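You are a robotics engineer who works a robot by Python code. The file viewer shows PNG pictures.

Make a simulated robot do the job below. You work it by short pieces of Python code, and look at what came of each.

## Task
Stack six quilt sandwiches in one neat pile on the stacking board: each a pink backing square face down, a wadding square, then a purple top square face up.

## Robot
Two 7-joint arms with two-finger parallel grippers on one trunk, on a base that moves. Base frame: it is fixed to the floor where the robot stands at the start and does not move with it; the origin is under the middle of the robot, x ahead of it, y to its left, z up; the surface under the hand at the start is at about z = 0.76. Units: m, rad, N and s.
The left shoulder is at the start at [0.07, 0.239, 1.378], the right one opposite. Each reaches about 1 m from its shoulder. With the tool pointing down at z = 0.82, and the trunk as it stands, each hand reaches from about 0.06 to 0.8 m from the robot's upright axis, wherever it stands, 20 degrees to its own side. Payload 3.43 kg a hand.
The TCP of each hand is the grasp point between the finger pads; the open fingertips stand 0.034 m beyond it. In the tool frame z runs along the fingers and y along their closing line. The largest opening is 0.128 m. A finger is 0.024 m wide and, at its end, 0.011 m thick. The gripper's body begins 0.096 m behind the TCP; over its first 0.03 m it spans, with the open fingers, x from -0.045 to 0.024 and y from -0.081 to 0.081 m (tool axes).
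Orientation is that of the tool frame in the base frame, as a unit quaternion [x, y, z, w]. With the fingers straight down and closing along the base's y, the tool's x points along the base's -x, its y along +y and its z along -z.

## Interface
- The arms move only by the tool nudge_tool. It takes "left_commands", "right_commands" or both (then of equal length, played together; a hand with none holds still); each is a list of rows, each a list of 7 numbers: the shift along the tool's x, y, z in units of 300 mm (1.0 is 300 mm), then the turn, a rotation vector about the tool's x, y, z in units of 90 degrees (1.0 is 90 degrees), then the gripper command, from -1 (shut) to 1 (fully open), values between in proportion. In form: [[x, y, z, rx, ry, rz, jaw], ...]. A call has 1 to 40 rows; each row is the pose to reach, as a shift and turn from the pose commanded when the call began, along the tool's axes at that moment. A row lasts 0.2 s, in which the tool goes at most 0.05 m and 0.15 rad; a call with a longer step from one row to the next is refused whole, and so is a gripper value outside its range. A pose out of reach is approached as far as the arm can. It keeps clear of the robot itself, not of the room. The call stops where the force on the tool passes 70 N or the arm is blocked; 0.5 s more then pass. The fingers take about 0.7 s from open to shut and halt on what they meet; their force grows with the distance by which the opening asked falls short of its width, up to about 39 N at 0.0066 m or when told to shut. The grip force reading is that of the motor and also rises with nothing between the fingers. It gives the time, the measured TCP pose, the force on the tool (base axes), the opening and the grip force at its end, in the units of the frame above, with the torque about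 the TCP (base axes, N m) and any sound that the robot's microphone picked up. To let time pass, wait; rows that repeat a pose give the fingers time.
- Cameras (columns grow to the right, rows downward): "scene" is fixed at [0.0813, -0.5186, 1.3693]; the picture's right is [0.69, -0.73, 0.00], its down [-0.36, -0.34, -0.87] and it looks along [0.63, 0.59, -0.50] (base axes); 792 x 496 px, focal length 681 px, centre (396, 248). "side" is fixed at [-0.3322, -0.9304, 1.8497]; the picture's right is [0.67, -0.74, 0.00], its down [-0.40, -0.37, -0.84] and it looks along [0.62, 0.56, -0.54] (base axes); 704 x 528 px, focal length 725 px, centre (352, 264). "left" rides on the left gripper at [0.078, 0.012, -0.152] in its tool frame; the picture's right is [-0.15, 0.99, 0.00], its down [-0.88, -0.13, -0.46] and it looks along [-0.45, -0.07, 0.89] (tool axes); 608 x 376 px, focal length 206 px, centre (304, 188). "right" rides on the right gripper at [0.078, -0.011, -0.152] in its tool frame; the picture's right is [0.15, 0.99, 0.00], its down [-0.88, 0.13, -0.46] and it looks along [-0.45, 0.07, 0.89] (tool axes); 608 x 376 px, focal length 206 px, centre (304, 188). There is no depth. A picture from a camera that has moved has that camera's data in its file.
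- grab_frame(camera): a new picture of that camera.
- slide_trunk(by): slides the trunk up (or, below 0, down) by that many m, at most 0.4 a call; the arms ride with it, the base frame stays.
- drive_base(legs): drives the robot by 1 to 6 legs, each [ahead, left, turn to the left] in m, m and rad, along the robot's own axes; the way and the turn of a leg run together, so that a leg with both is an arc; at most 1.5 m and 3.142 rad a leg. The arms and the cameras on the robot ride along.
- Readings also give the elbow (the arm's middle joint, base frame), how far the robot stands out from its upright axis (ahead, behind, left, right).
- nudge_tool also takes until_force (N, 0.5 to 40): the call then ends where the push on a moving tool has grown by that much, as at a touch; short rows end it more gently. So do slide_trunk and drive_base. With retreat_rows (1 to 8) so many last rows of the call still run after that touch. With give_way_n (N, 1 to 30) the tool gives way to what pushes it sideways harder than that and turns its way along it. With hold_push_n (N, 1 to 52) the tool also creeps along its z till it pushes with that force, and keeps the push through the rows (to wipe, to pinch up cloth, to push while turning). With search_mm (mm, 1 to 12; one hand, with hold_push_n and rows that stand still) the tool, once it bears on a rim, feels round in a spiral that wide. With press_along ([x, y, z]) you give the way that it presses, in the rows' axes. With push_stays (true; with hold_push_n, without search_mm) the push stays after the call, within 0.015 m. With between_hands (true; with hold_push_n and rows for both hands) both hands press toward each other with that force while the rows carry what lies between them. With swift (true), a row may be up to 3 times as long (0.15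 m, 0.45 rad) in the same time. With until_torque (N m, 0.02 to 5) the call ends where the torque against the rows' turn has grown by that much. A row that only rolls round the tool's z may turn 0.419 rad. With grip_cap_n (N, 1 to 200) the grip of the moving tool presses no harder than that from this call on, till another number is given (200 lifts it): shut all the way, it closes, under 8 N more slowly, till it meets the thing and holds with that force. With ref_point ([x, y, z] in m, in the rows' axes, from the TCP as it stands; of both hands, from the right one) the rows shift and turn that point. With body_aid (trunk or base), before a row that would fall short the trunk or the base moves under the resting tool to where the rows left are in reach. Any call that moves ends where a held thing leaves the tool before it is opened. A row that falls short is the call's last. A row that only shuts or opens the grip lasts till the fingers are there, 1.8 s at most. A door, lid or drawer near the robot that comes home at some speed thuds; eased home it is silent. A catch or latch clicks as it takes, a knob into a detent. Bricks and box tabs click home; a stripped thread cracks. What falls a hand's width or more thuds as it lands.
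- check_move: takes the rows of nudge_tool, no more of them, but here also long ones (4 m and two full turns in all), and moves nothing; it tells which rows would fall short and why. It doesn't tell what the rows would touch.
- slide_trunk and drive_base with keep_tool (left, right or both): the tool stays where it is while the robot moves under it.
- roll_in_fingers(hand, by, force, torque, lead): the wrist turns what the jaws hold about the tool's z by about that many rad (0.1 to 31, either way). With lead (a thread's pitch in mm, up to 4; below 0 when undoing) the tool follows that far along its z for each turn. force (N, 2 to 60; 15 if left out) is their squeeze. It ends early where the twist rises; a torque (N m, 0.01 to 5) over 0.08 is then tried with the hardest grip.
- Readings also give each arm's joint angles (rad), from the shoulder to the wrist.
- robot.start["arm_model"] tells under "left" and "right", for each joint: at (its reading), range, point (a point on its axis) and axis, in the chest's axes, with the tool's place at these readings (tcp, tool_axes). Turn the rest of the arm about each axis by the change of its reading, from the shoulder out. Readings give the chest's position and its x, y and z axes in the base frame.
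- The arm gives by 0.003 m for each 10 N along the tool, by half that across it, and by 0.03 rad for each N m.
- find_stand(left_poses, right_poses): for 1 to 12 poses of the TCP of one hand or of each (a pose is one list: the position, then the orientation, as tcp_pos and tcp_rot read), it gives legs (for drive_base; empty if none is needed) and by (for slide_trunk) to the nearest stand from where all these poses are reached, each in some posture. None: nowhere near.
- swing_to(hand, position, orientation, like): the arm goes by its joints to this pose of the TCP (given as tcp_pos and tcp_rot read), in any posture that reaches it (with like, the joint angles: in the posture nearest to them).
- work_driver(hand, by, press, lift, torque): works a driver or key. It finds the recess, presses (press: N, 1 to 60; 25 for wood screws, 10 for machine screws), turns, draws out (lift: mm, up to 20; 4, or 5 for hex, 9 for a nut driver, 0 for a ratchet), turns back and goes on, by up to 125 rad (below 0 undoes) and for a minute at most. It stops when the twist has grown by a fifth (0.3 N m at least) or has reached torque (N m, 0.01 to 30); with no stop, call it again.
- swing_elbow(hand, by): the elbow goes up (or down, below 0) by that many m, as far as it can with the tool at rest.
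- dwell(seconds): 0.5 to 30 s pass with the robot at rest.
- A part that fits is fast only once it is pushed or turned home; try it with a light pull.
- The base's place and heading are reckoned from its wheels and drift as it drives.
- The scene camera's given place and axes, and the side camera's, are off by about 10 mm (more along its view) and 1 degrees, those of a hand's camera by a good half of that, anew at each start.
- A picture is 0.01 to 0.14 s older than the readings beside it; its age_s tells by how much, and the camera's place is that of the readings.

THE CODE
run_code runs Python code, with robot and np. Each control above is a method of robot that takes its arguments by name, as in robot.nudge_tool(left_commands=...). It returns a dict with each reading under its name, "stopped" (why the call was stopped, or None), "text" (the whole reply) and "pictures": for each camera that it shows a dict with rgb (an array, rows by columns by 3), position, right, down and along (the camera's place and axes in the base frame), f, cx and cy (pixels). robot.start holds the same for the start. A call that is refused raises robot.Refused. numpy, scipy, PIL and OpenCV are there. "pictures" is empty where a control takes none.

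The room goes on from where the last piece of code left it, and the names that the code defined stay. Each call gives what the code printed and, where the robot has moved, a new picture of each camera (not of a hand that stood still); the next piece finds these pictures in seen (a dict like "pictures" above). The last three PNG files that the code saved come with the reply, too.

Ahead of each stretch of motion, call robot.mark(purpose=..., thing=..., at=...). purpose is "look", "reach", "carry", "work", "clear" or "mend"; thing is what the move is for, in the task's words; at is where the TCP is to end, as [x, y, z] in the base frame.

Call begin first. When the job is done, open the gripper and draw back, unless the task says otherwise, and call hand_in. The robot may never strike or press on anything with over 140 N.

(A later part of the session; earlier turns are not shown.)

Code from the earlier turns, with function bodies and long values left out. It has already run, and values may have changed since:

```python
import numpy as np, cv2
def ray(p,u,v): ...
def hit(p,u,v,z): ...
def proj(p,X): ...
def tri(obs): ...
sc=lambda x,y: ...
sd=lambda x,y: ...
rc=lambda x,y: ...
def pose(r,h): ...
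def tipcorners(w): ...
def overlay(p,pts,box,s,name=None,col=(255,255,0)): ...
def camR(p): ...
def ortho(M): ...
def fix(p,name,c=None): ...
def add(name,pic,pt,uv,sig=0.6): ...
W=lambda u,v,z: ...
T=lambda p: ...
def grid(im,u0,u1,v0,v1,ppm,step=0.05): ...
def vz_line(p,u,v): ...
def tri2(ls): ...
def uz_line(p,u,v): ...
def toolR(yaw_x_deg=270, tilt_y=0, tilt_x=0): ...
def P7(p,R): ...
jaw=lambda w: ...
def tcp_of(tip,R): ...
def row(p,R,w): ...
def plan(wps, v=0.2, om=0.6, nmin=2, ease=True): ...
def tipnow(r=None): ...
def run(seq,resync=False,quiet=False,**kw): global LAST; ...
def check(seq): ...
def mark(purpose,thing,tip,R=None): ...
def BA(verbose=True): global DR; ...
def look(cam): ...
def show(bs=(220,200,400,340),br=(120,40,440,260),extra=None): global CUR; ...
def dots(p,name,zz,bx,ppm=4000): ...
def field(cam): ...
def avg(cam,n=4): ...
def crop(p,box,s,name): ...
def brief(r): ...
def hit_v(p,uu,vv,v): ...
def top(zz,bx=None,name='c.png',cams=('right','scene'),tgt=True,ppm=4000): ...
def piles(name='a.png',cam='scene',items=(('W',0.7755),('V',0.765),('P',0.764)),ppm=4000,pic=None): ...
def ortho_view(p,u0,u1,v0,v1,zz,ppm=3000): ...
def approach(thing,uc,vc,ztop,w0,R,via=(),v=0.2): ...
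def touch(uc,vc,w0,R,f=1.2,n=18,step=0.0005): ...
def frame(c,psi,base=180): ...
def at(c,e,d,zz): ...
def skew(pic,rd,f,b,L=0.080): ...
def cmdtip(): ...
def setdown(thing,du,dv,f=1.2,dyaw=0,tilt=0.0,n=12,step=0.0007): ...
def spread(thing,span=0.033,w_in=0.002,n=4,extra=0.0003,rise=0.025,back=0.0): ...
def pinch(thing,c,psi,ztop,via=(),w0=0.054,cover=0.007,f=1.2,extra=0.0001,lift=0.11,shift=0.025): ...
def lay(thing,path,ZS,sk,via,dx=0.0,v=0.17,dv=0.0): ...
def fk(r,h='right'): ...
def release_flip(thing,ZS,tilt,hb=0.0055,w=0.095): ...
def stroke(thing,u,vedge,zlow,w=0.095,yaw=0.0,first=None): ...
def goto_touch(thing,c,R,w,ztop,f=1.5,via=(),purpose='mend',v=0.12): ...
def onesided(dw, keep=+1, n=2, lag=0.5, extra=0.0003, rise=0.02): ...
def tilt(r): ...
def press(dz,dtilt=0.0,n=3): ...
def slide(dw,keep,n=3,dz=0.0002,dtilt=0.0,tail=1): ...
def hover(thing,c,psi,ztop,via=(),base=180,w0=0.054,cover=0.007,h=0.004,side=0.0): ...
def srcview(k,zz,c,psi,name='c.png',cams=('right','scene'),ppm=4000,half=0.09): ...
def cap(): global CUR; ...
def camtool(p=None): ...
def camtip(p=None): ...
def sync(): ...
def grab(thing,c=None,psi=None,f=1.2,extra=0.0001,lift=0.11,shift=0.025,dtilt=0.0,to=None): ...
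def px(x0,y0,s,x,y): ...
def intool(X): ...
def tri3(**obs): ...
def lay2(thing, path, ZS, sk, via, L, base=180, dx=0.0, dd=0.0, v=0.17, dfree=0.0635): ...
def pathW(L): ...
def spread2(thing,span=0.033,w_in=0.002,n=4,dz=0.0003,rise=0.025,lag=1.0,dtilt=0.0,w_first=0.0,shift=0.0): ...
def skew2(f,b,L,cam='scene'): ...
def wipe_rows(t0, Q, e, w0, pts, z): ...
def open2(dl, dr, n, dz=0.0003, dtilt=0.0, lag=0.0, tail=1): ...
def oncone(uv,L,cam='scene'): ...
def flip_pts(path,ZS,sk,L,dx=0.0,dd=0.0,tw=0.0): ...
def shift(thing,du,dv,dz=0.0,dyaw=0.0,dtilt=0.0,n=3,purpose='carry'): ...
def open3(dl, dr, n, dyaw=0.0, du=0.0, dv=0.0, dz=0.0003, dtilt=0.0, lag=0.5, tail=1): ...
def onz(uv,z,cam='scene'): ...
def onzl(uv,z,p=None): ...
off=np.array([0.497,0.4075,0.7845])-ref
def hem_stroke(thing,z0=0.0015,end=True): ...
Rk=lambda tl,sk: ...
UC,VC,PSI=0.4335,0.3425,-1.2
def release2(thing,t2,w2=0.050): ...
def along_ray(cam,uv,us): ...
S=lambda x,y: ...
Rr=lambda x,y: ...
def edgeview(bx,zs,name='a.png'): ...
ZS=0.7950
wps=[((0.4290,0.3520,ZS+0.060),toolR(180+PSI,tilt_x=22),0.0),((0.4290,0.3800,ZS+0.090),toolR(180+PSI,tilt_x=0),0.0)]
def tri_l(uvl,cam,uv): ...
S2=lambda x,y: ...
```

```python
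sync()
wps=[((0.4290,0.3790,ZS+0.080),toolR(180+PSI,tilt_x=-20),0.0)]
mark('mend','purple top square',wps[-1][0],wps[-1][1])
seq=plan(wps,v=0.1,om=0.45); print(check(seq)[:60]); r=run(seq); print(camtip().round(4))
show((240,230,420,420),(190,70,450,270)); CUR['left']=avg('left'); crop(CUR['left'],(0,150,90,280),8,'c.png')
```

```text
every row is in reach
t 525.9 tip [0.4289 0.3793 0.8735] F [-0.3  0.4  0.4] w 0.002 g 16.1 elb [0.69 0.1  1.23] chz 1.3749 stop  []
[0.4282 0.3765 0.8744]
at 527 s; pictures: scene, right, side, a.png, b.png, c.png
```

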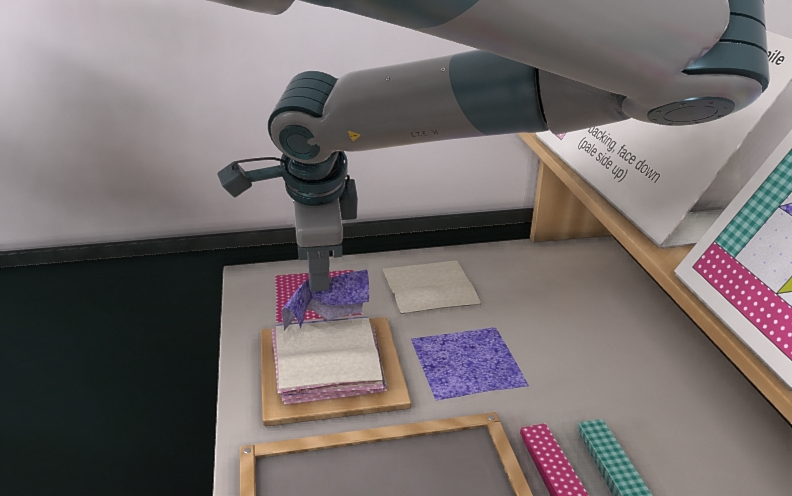

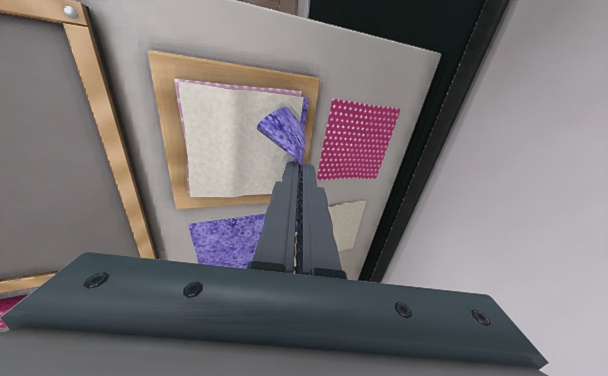

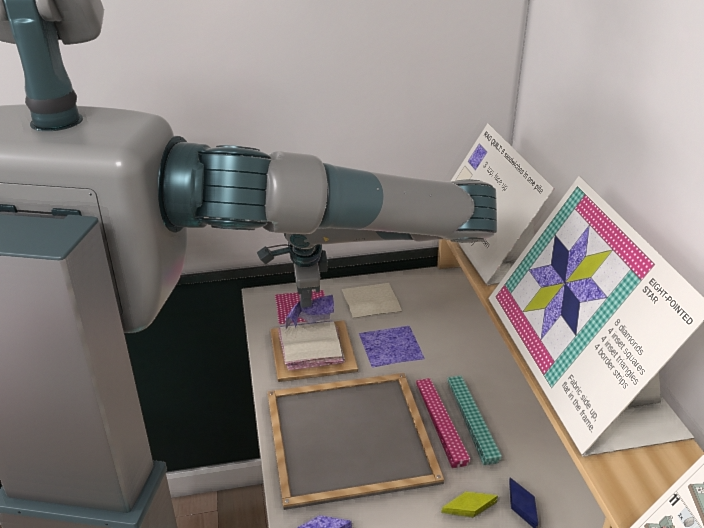

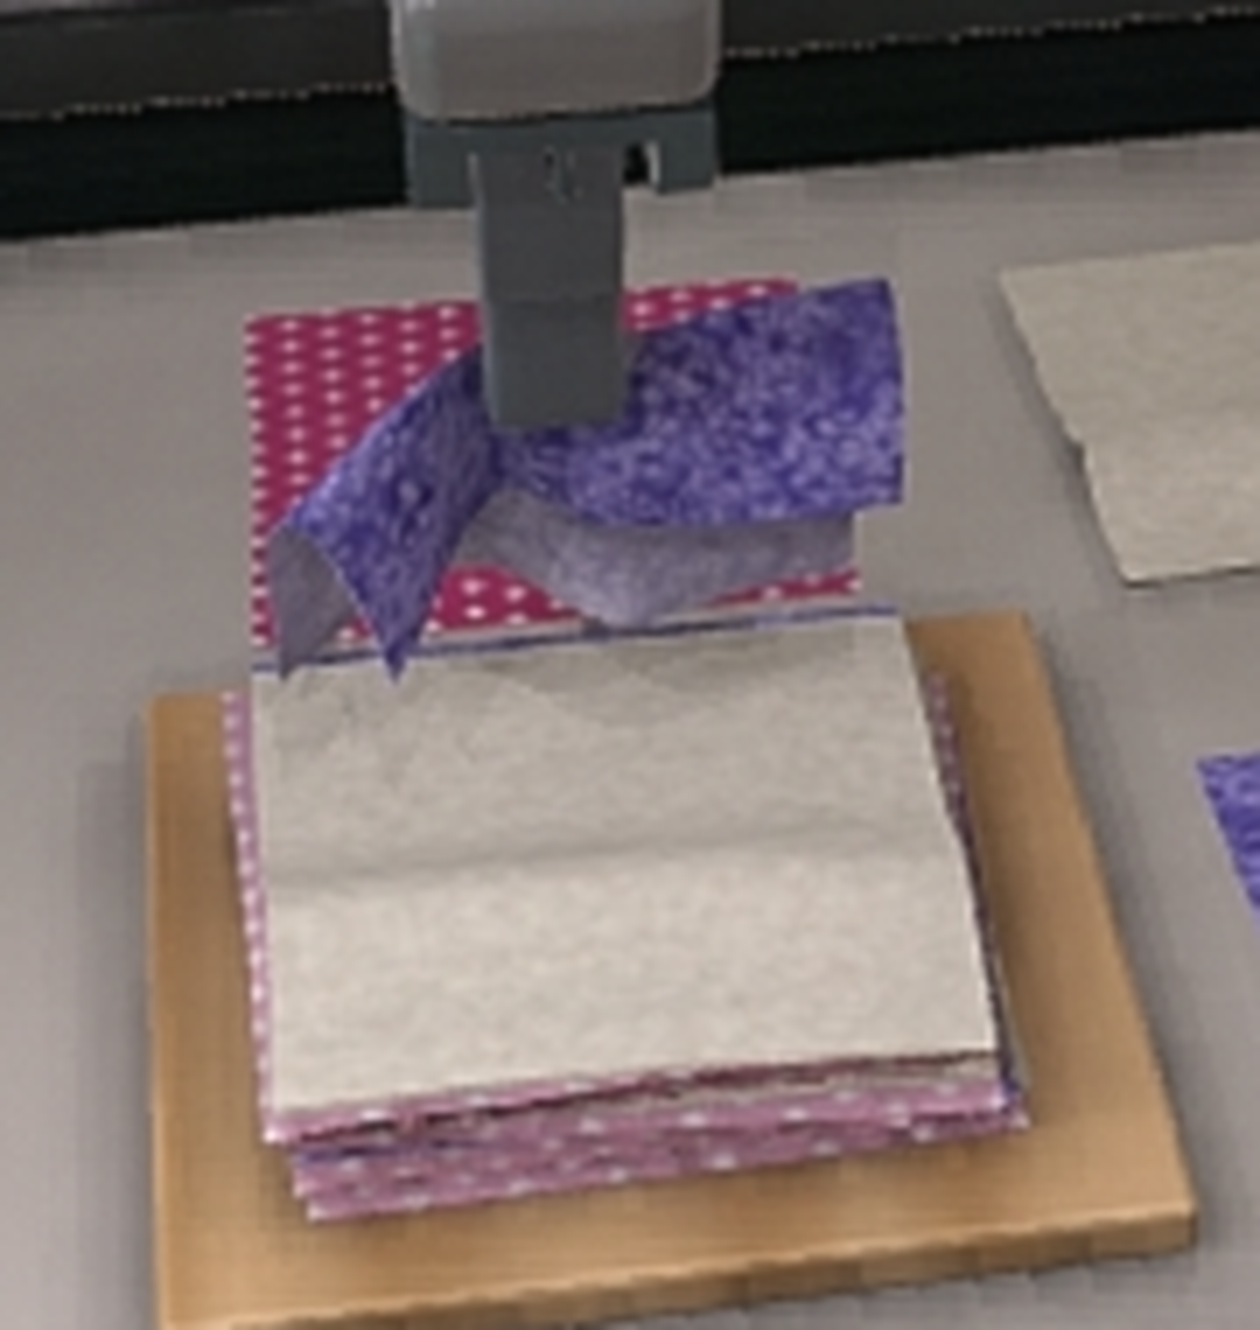

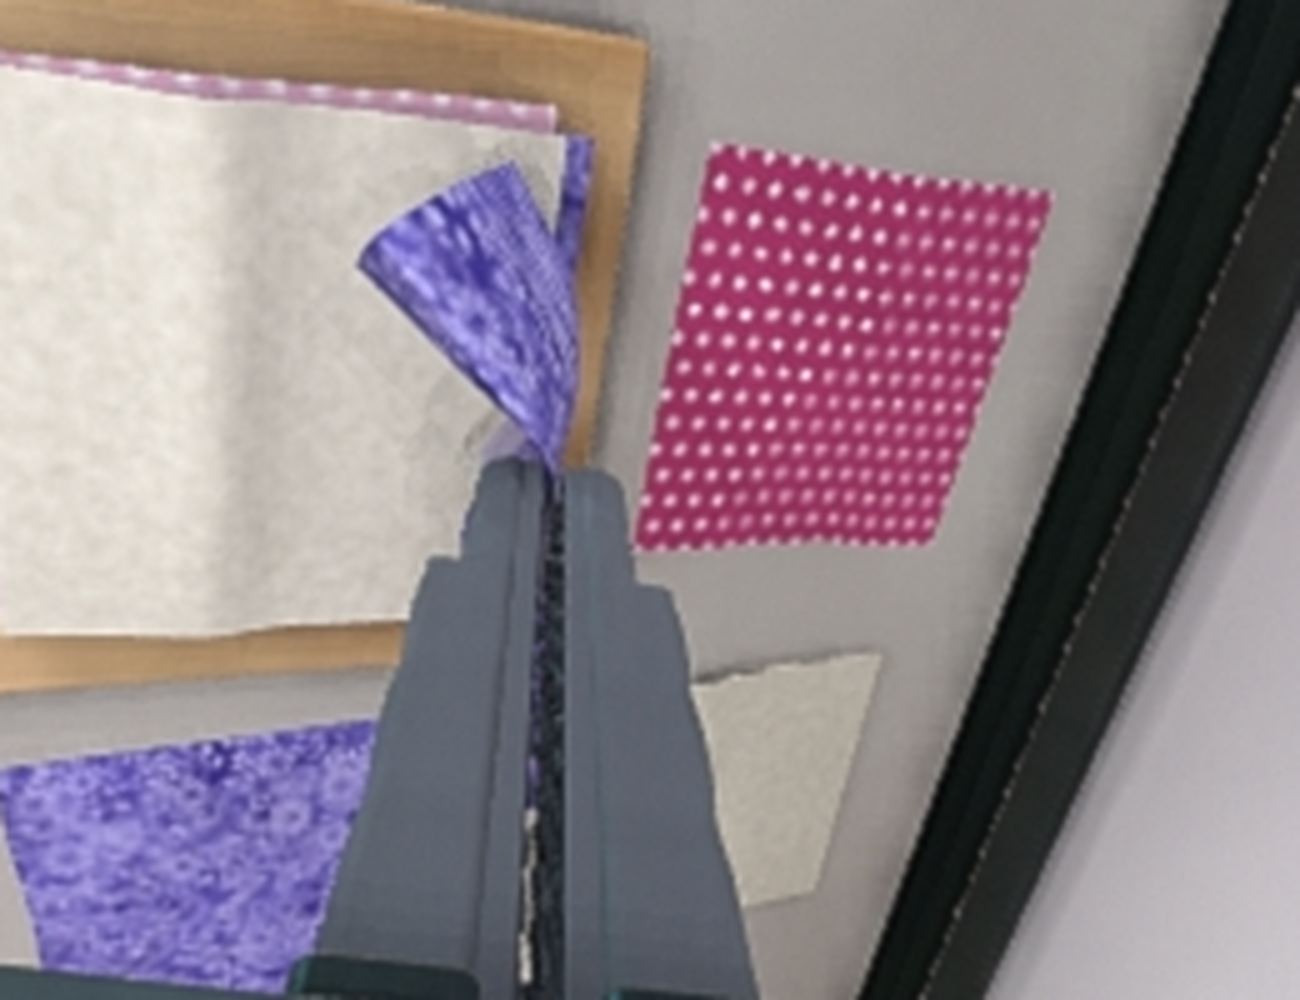

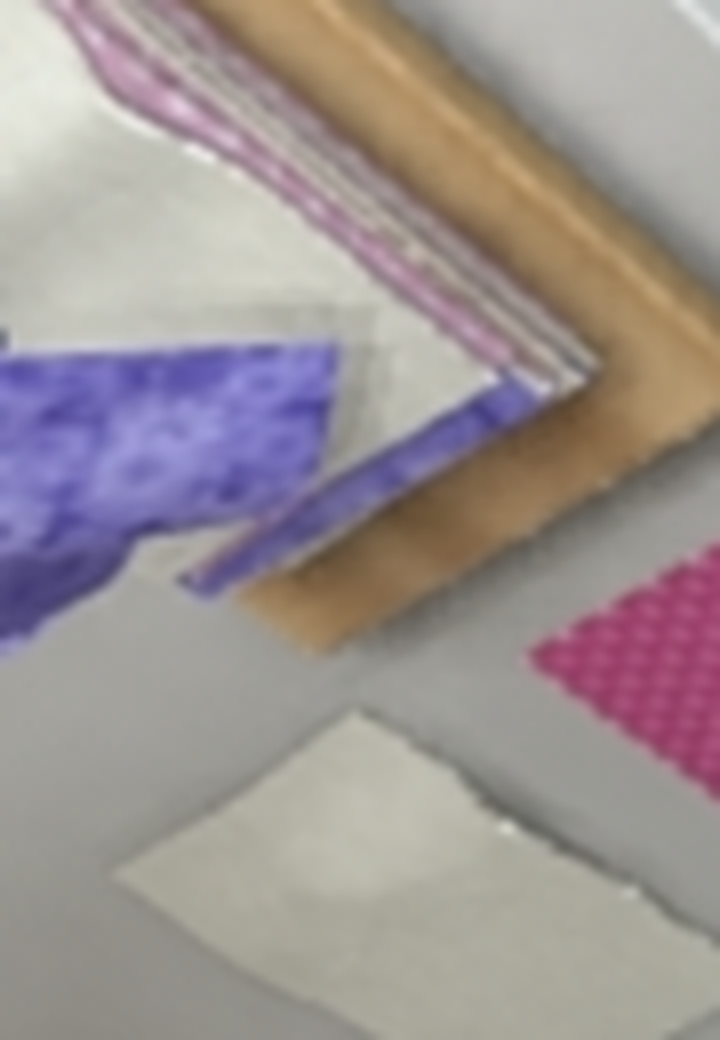

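```python
sync()
wps=[((0.4290,0.3830,ZS+0.079),toolR(180+PSI,tilt_x=-6),0.0)]
mark('mend','purple top square',wps[-1][0],wps[-1][1])
seq=plan(wps,v=0.1,om=0.45); r=run(seq); print(camtip().round(4))
show((240,230,420,420),(190,70,450,270)); CUR['left']=avg('left'); crop(CUR['left'],(0,150,90,280),8,'c.png')
```

```text
t 528.3 tip [0.4307 0.385  0.8734] F [-0.76 -0.32 -0.2 ] w 0.002 g 16.0 elb [0.68 0.15 1.25] chz 1.3749 stop  []
[0.4305 0.3841 0.8732]
at 529 s; pictures: scene, right, side, a.png, b.png, c.png
```

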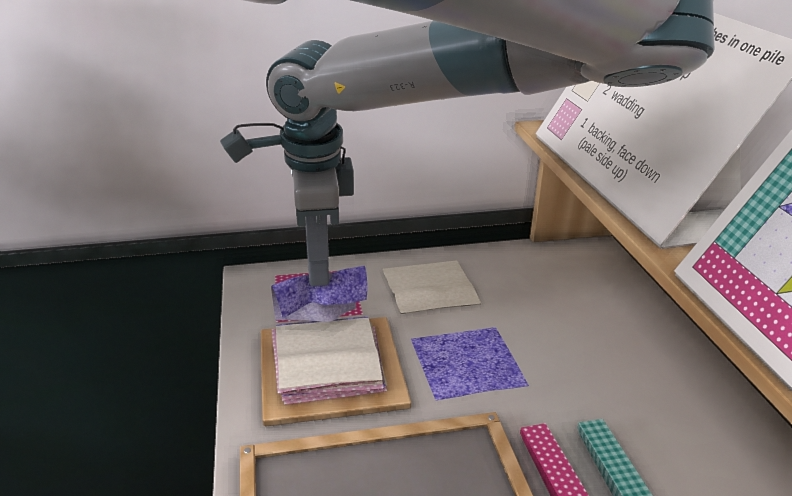

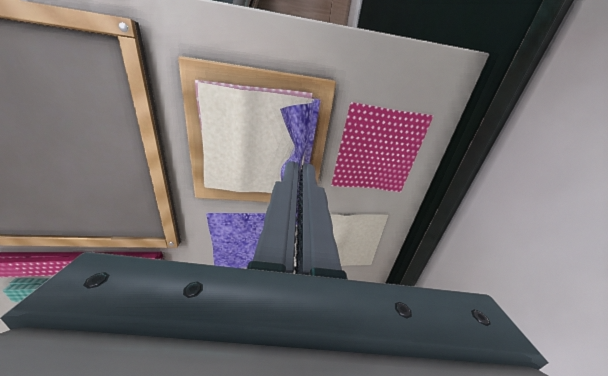

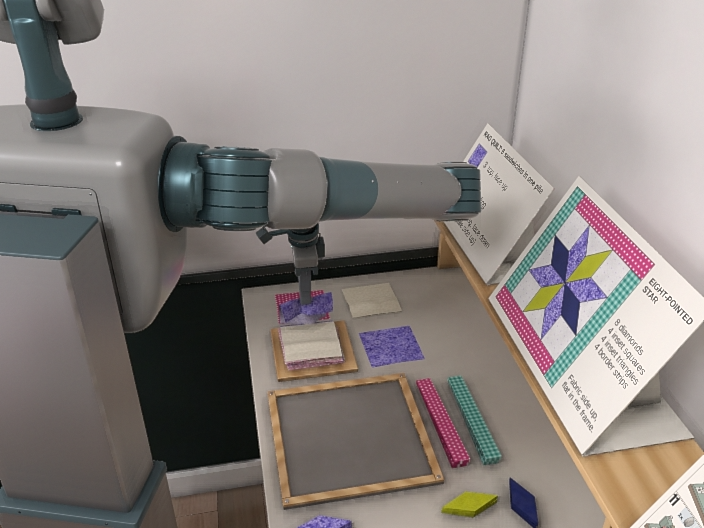

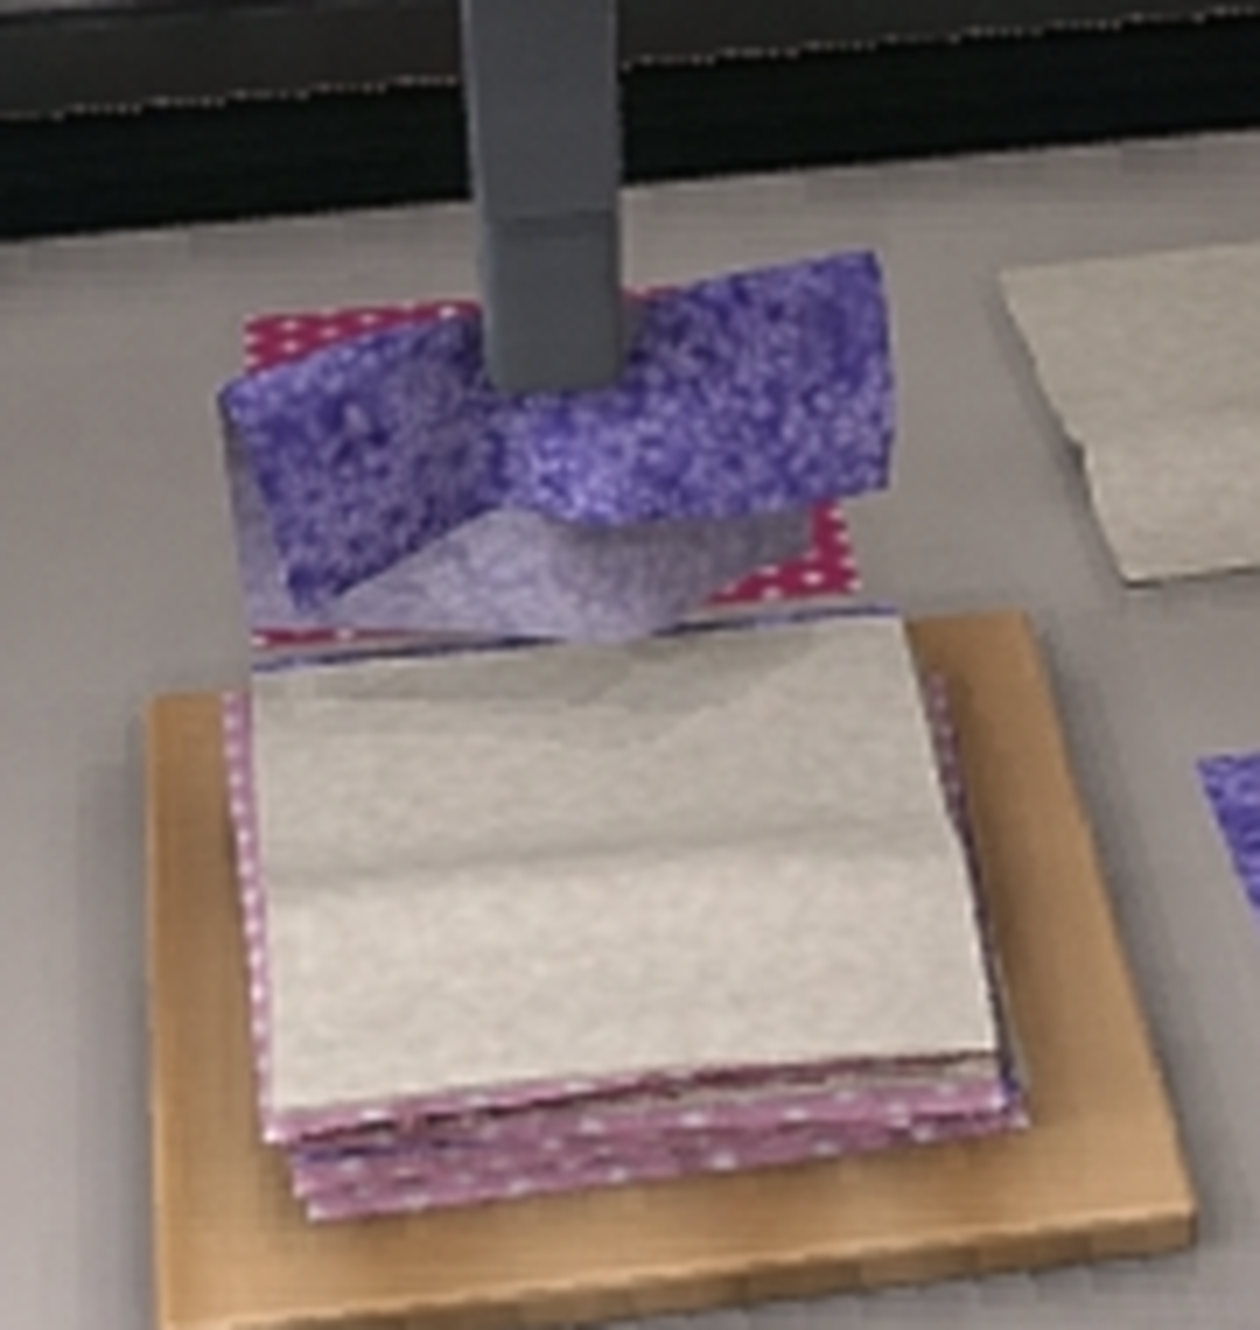

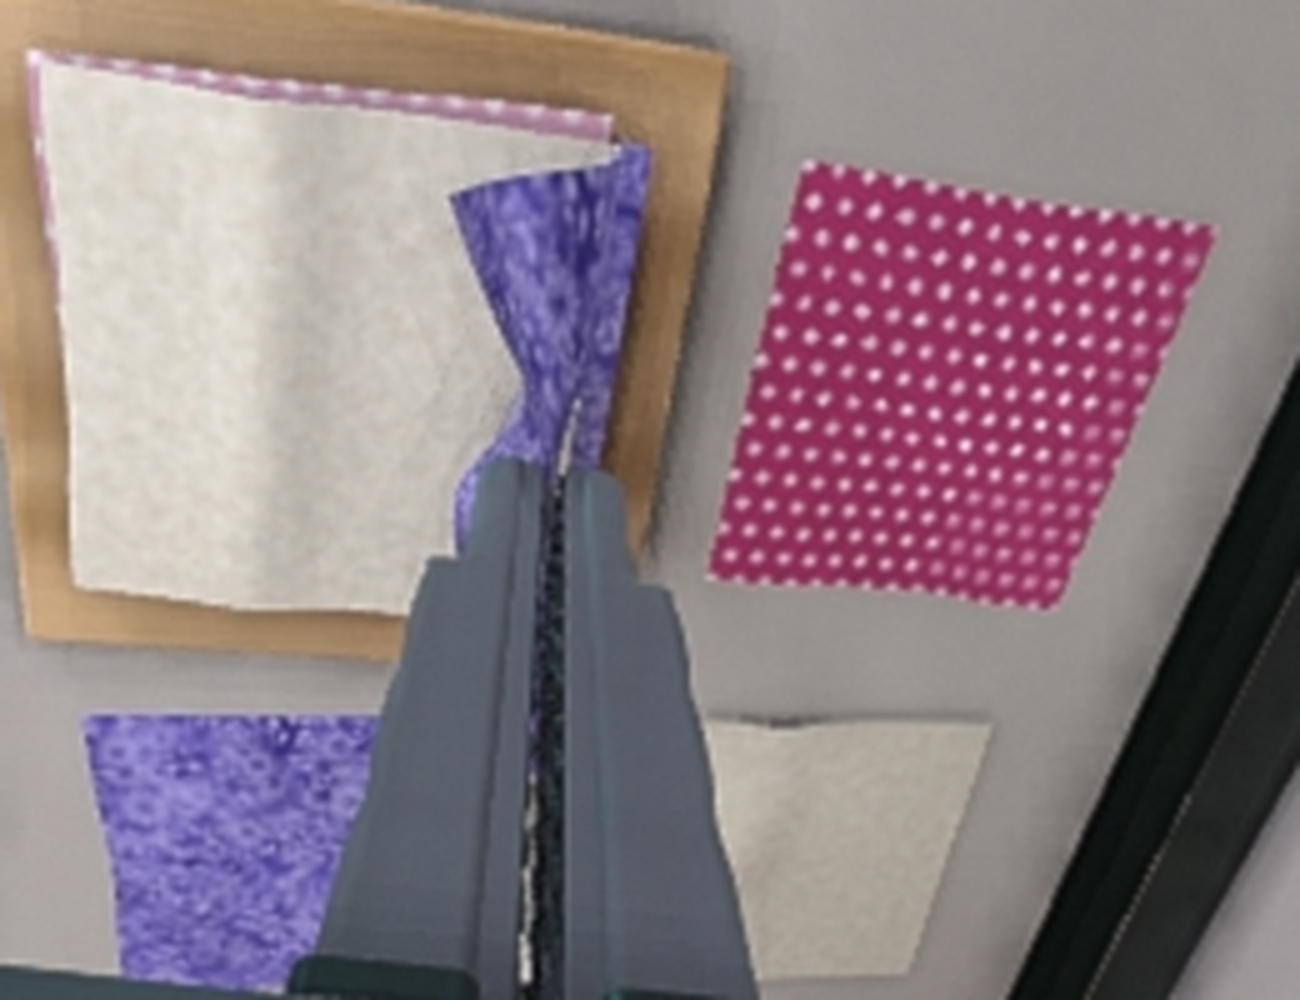

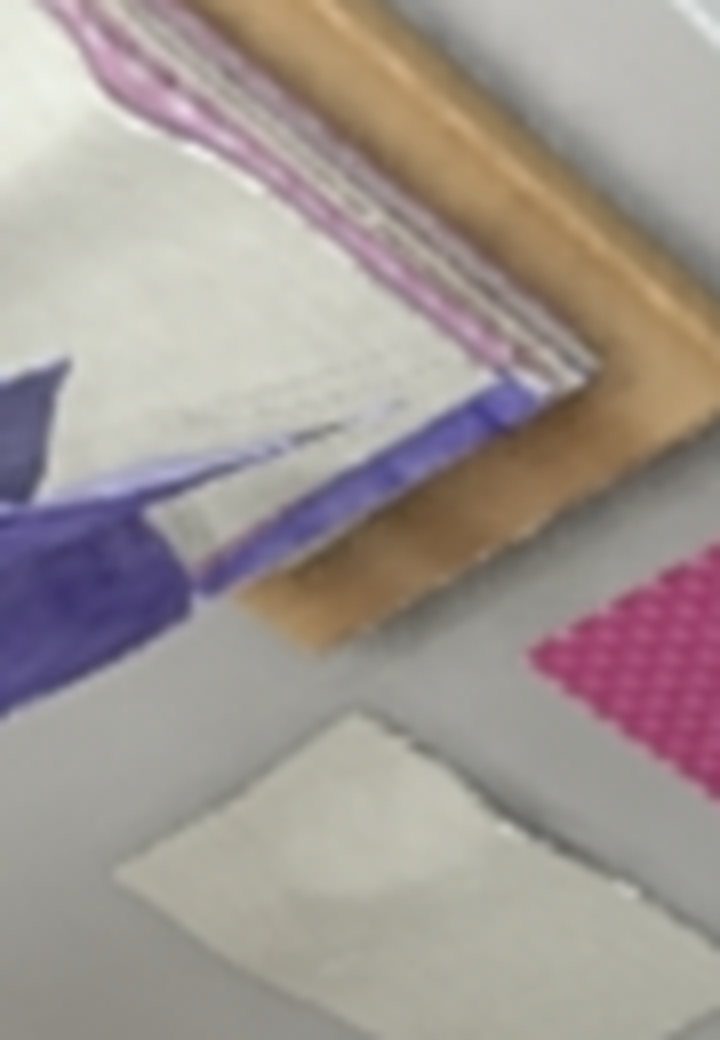

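```python
sync()
rows=[(0.3760,0.077,-6),(0.3725,0.071,-6),(0.3670,0.064,-5),(0.3590,0.056,-3),(0.3510,0.048,0)]
seq=[(tcp_of((0.4295,v,ZS+h),toolR(180+PSI,tilt_x=t)),toolR(180+PSI,tilt_x=t),0.0) for v,h,t in rows]
mark('carry','purple top square',(0.4295,0.351,ZS+0.048),seq[-1][1])
r=run(seq); print(camtip().round(4))
show((240,250,420,420),(190,70,450,270)); top(0.7945)
```

```text
t 530.5 tip [0.4286 0.3523 0.8436] F [ 0.56 -0.58 -0.6 ] w 0.002 g 15.9 elb [0.67 0.15 1.24] chz 1.3753 stop  []
[0.4291 0.3513 0.845 ]
at 531 s; pictures: scene, right, side, a.png, b.png, c.png
```

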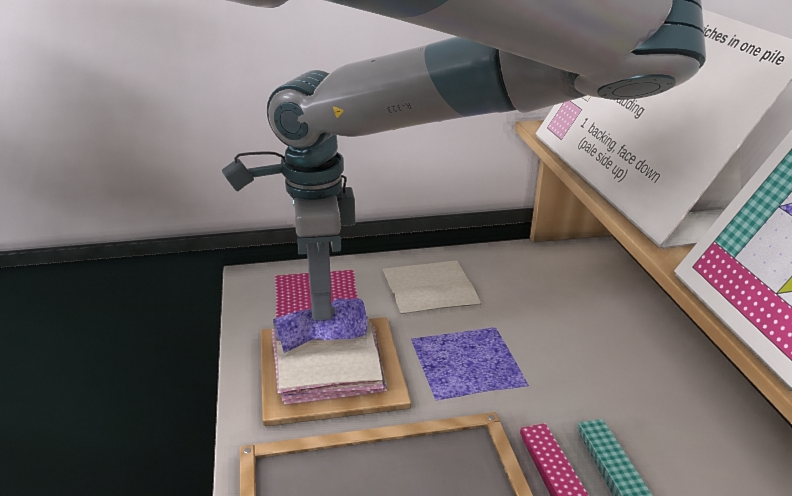

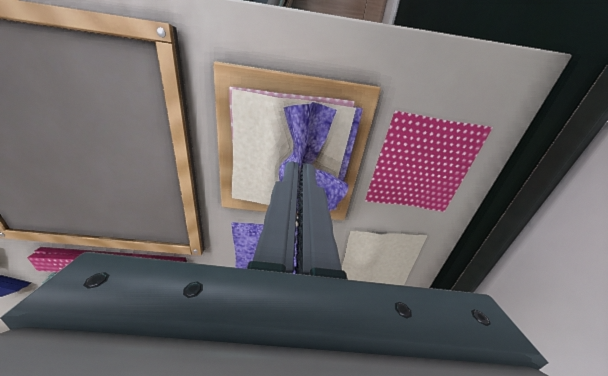

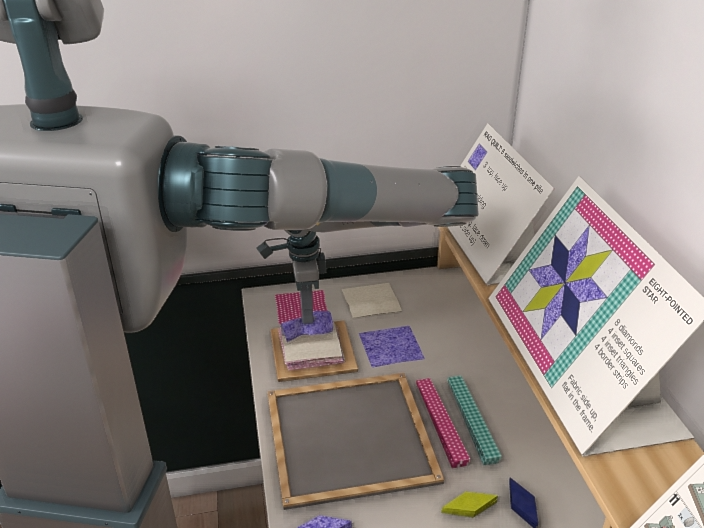

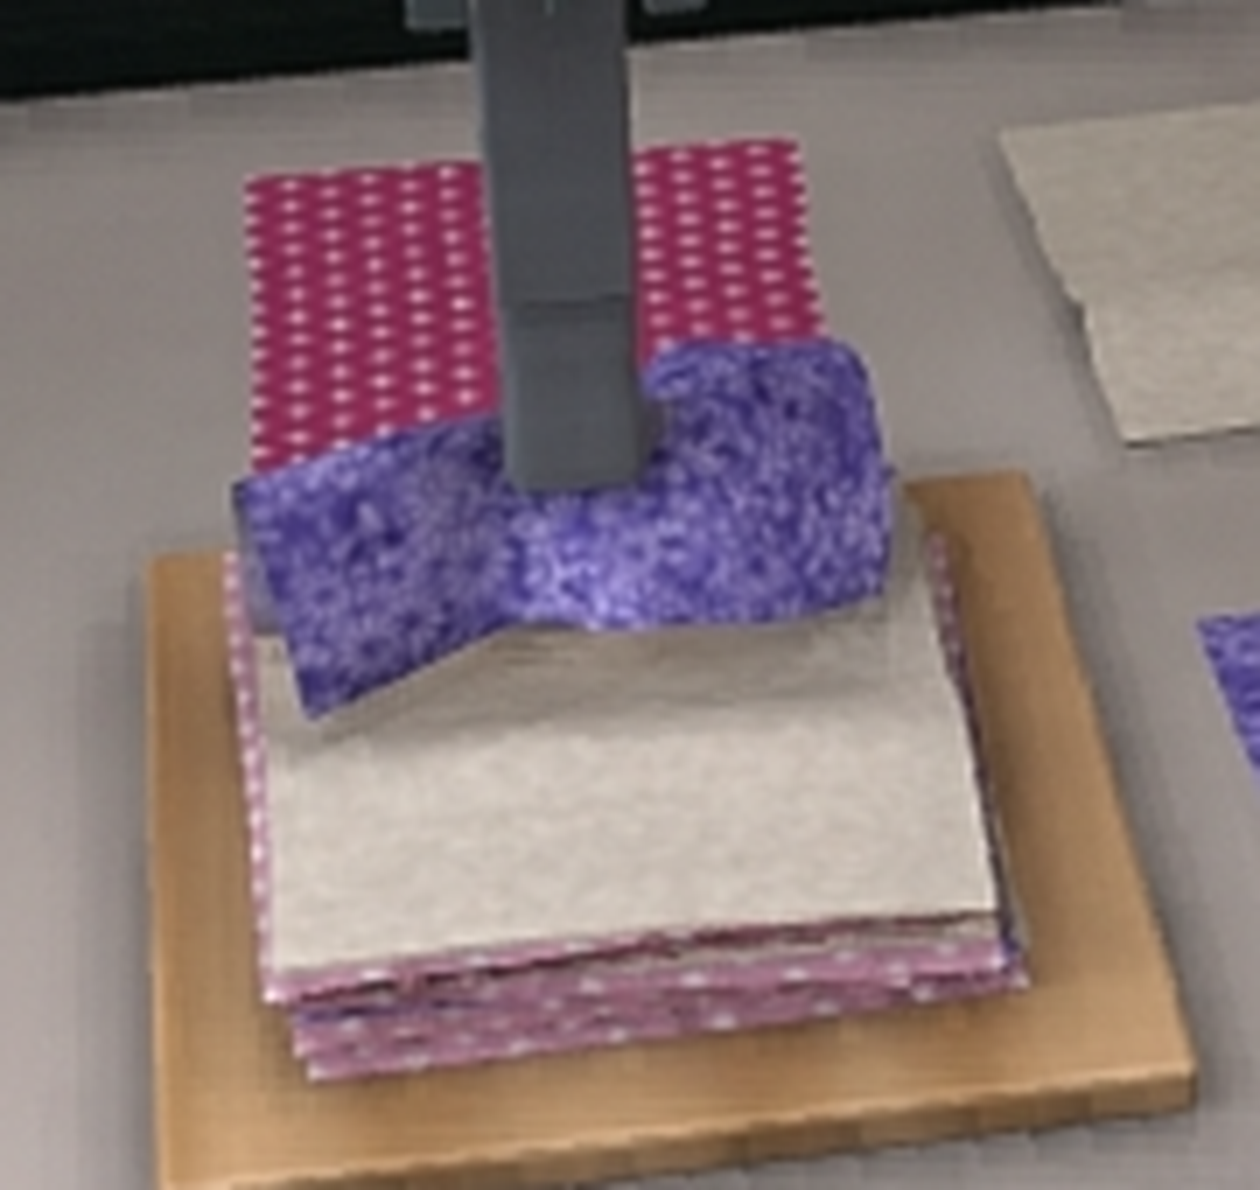

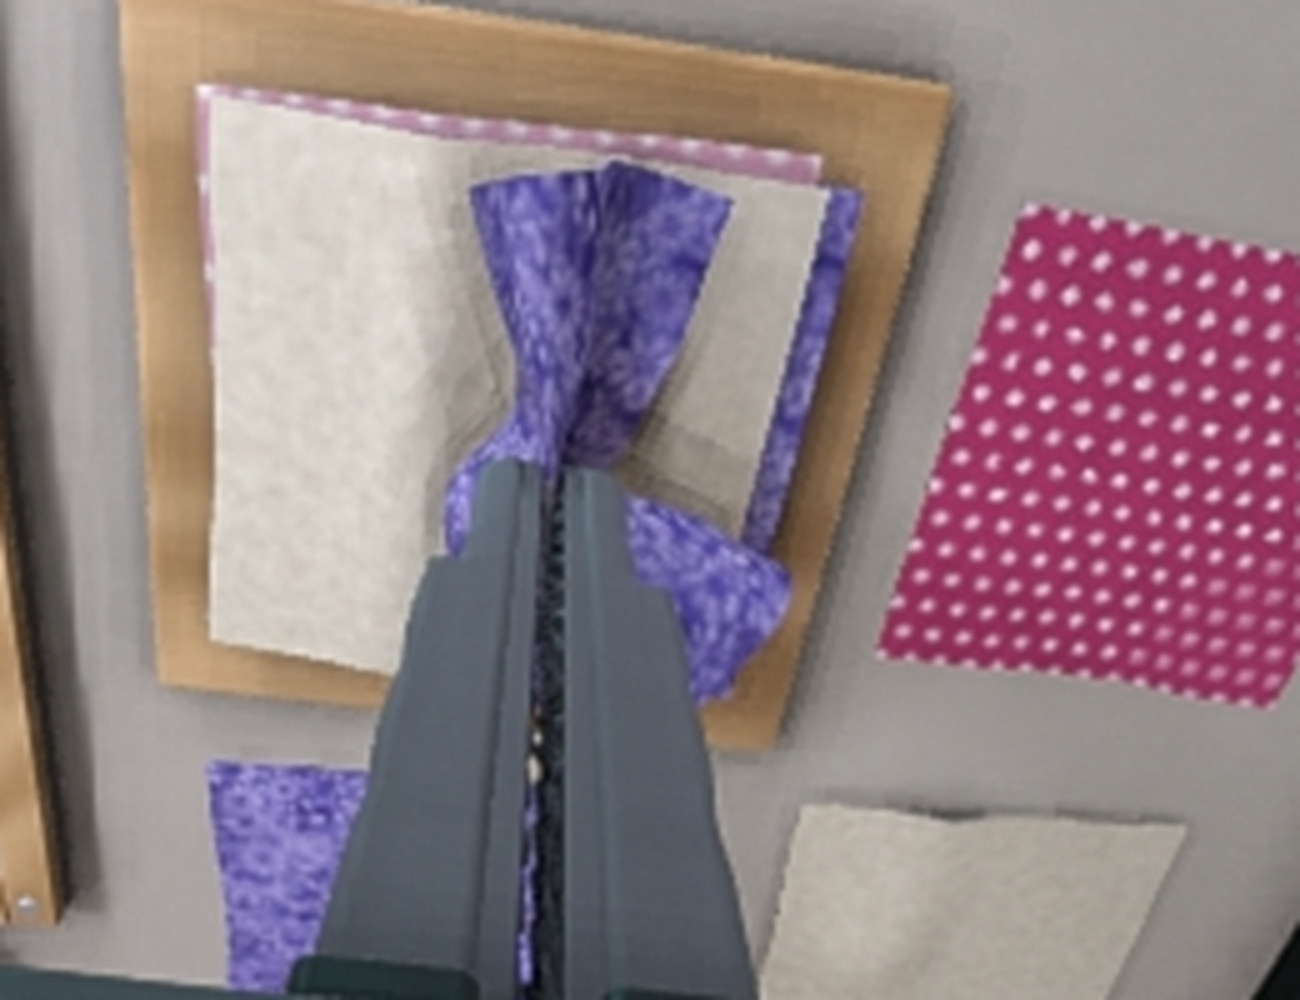

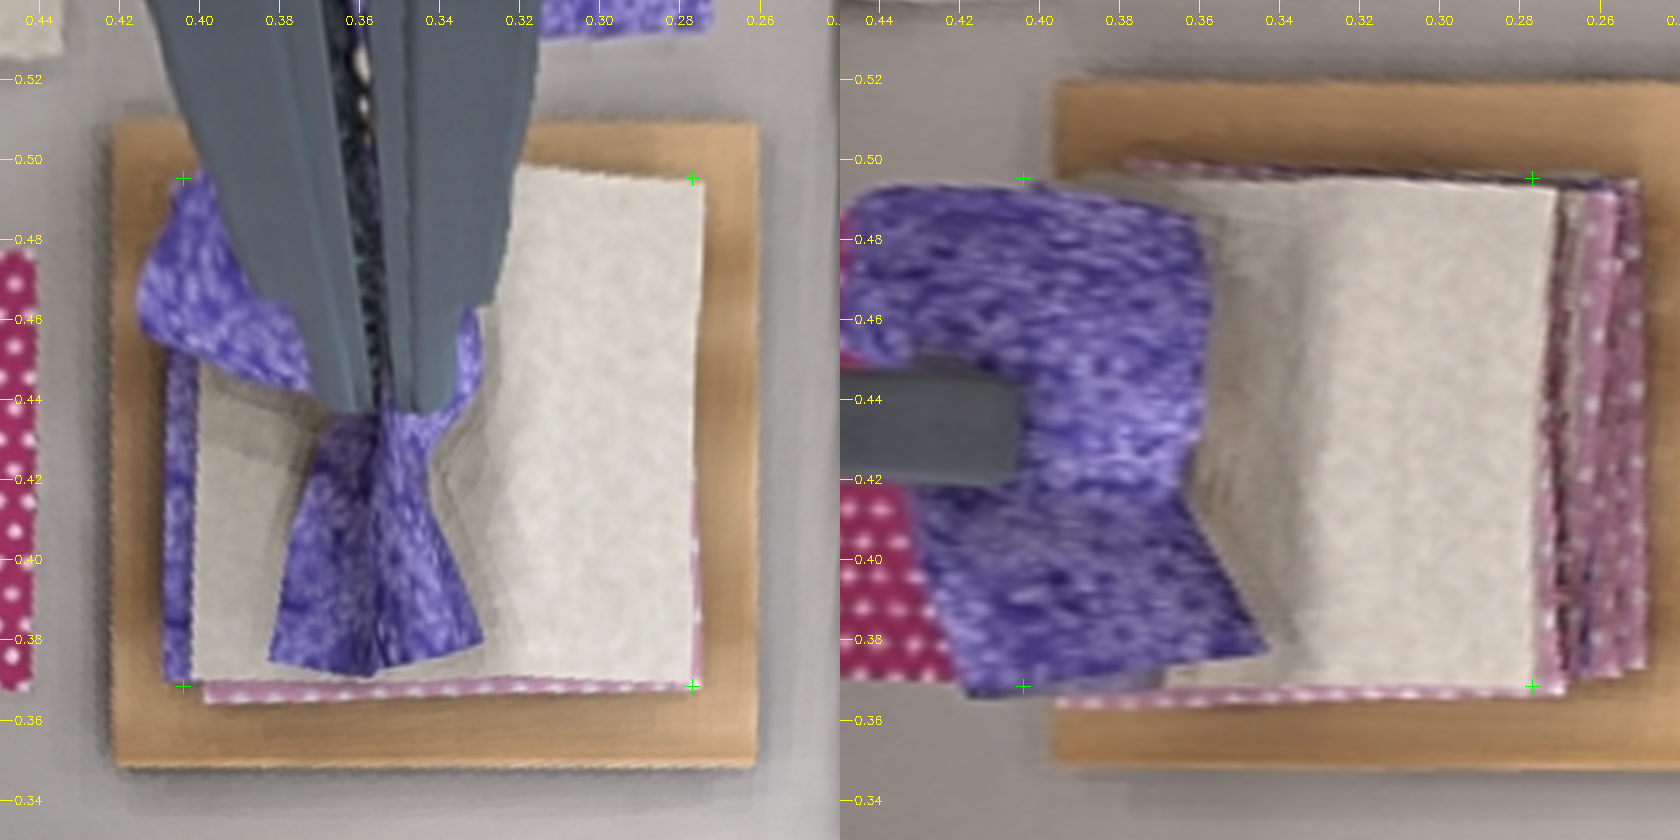

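```python
CUR['left']=avg('left'); crop(CUR['left'],(0,160,75,260),12,'a.png'); crop(avg('side'),(268,298,345,362),15,'b.png'); crop(avg('right'),(270,95,360,225),9,'c.png')
```

```text
at 531 s; pictures: a.png, b.png, c.png
```

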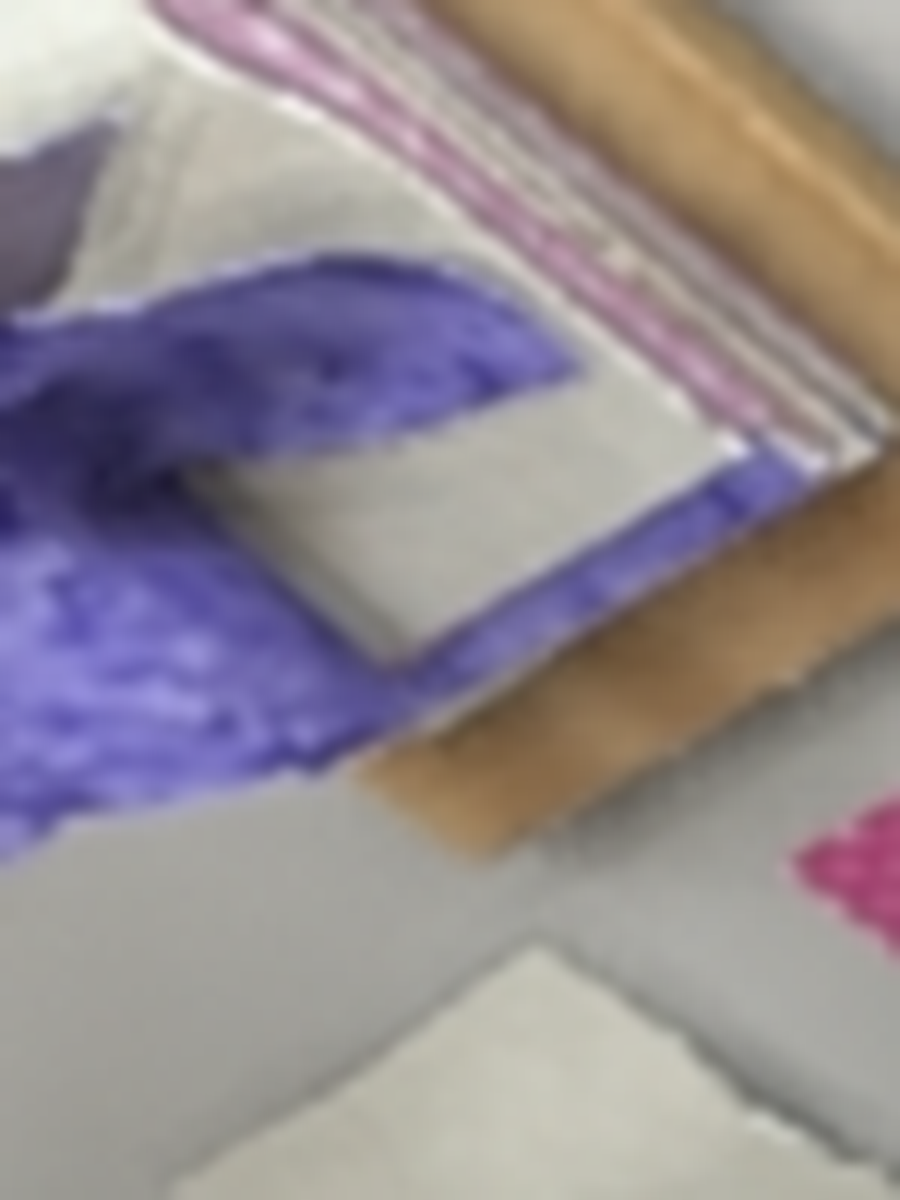

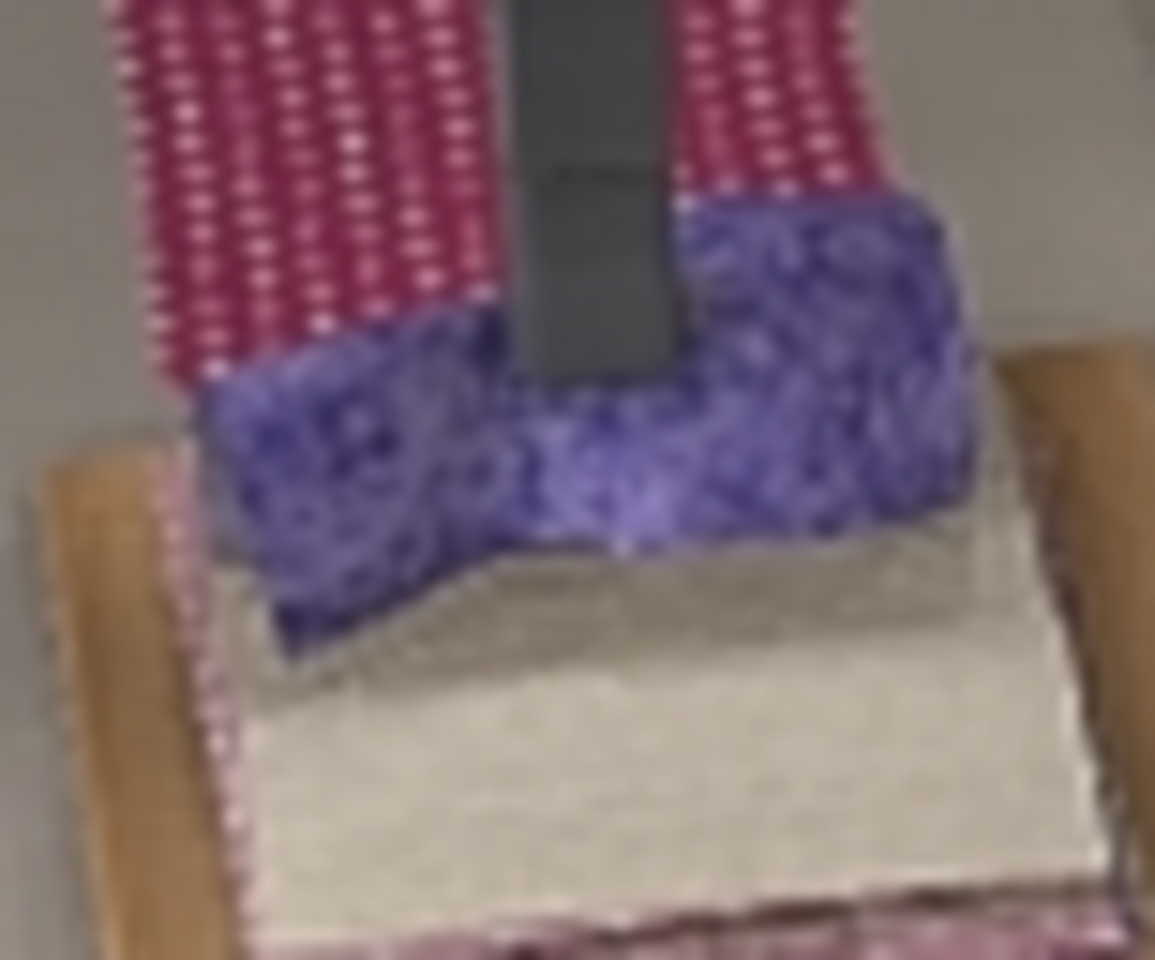

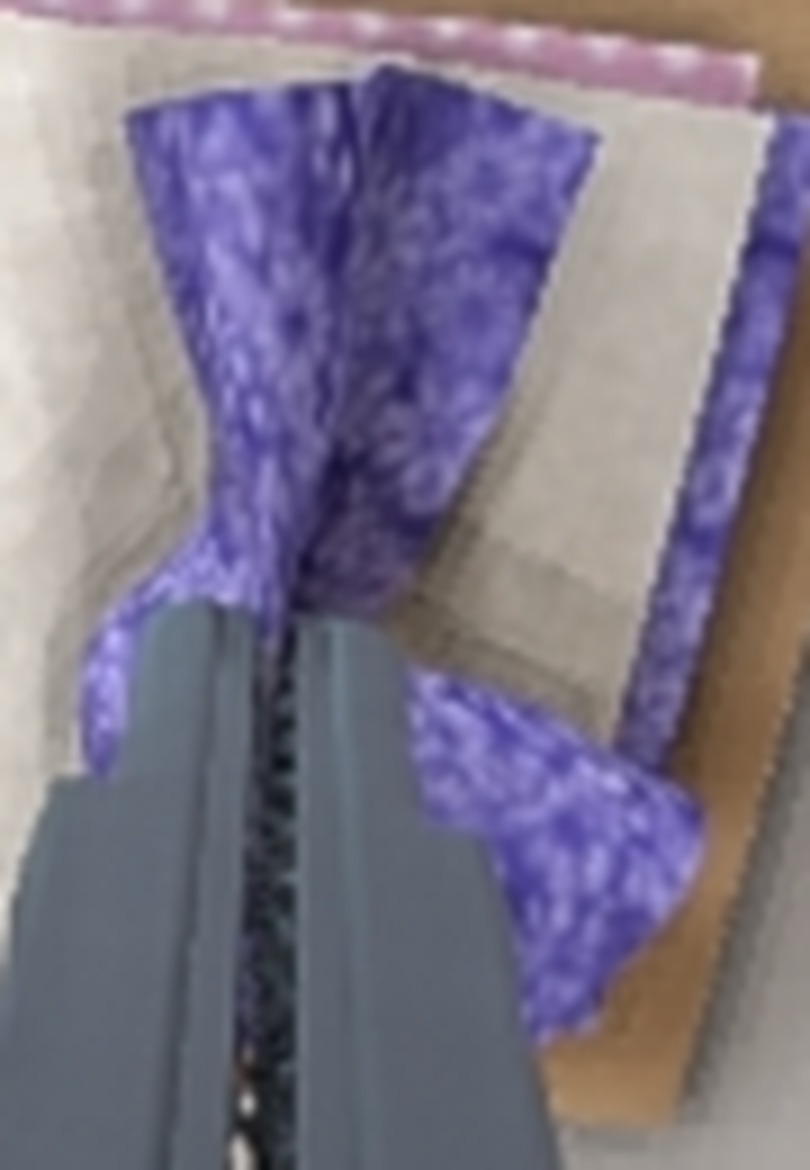

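```python
sync(); Qn=toolR(180+PSI-4,tilt_x=-7)
wps=[((0.4290,0.3640,ZS+0.072),toolR(180+PSI-1,tilt_x=-3),0.0),((0.4290,0.3950,ZS+0.082),Qn,0.0),((0.4290,0.4190,ZS+0.072),Qn,0.0),((0.4290,0.4190,ZS+0.053),Qn,0.0),((0.4290,0.4020,ZS+0.050),Qn,0.0),((0.4290,0.3860,ZS+0.049),Qn,0.0)]
mark('mend','purple top square',wps[-1][0],wps[-1][1])
seq=plan(wps,v=0.07); print(check(seq)[:60],len(seq)); r=run(seq); print(camtip().round(4))
show((240,230,420,420),(190,70,450,270)); CUR['left']=avg('left'); crop(CUR['left'],(0,160,90,270),9,'c.png')
```

```text
every row is in reach 10
t 533.1 tip [0.4288 0.3863 0.8424] F [ 0.44 -0.42  0.2 ] w 0.002 g 16.0 elb [0.67 0.15 1.23] chz 1.3753 stop  []
[0.4278 0.3874 0.8426]
at 534 s; pictures: scene, right, side, a.png, b.png, c.png
```

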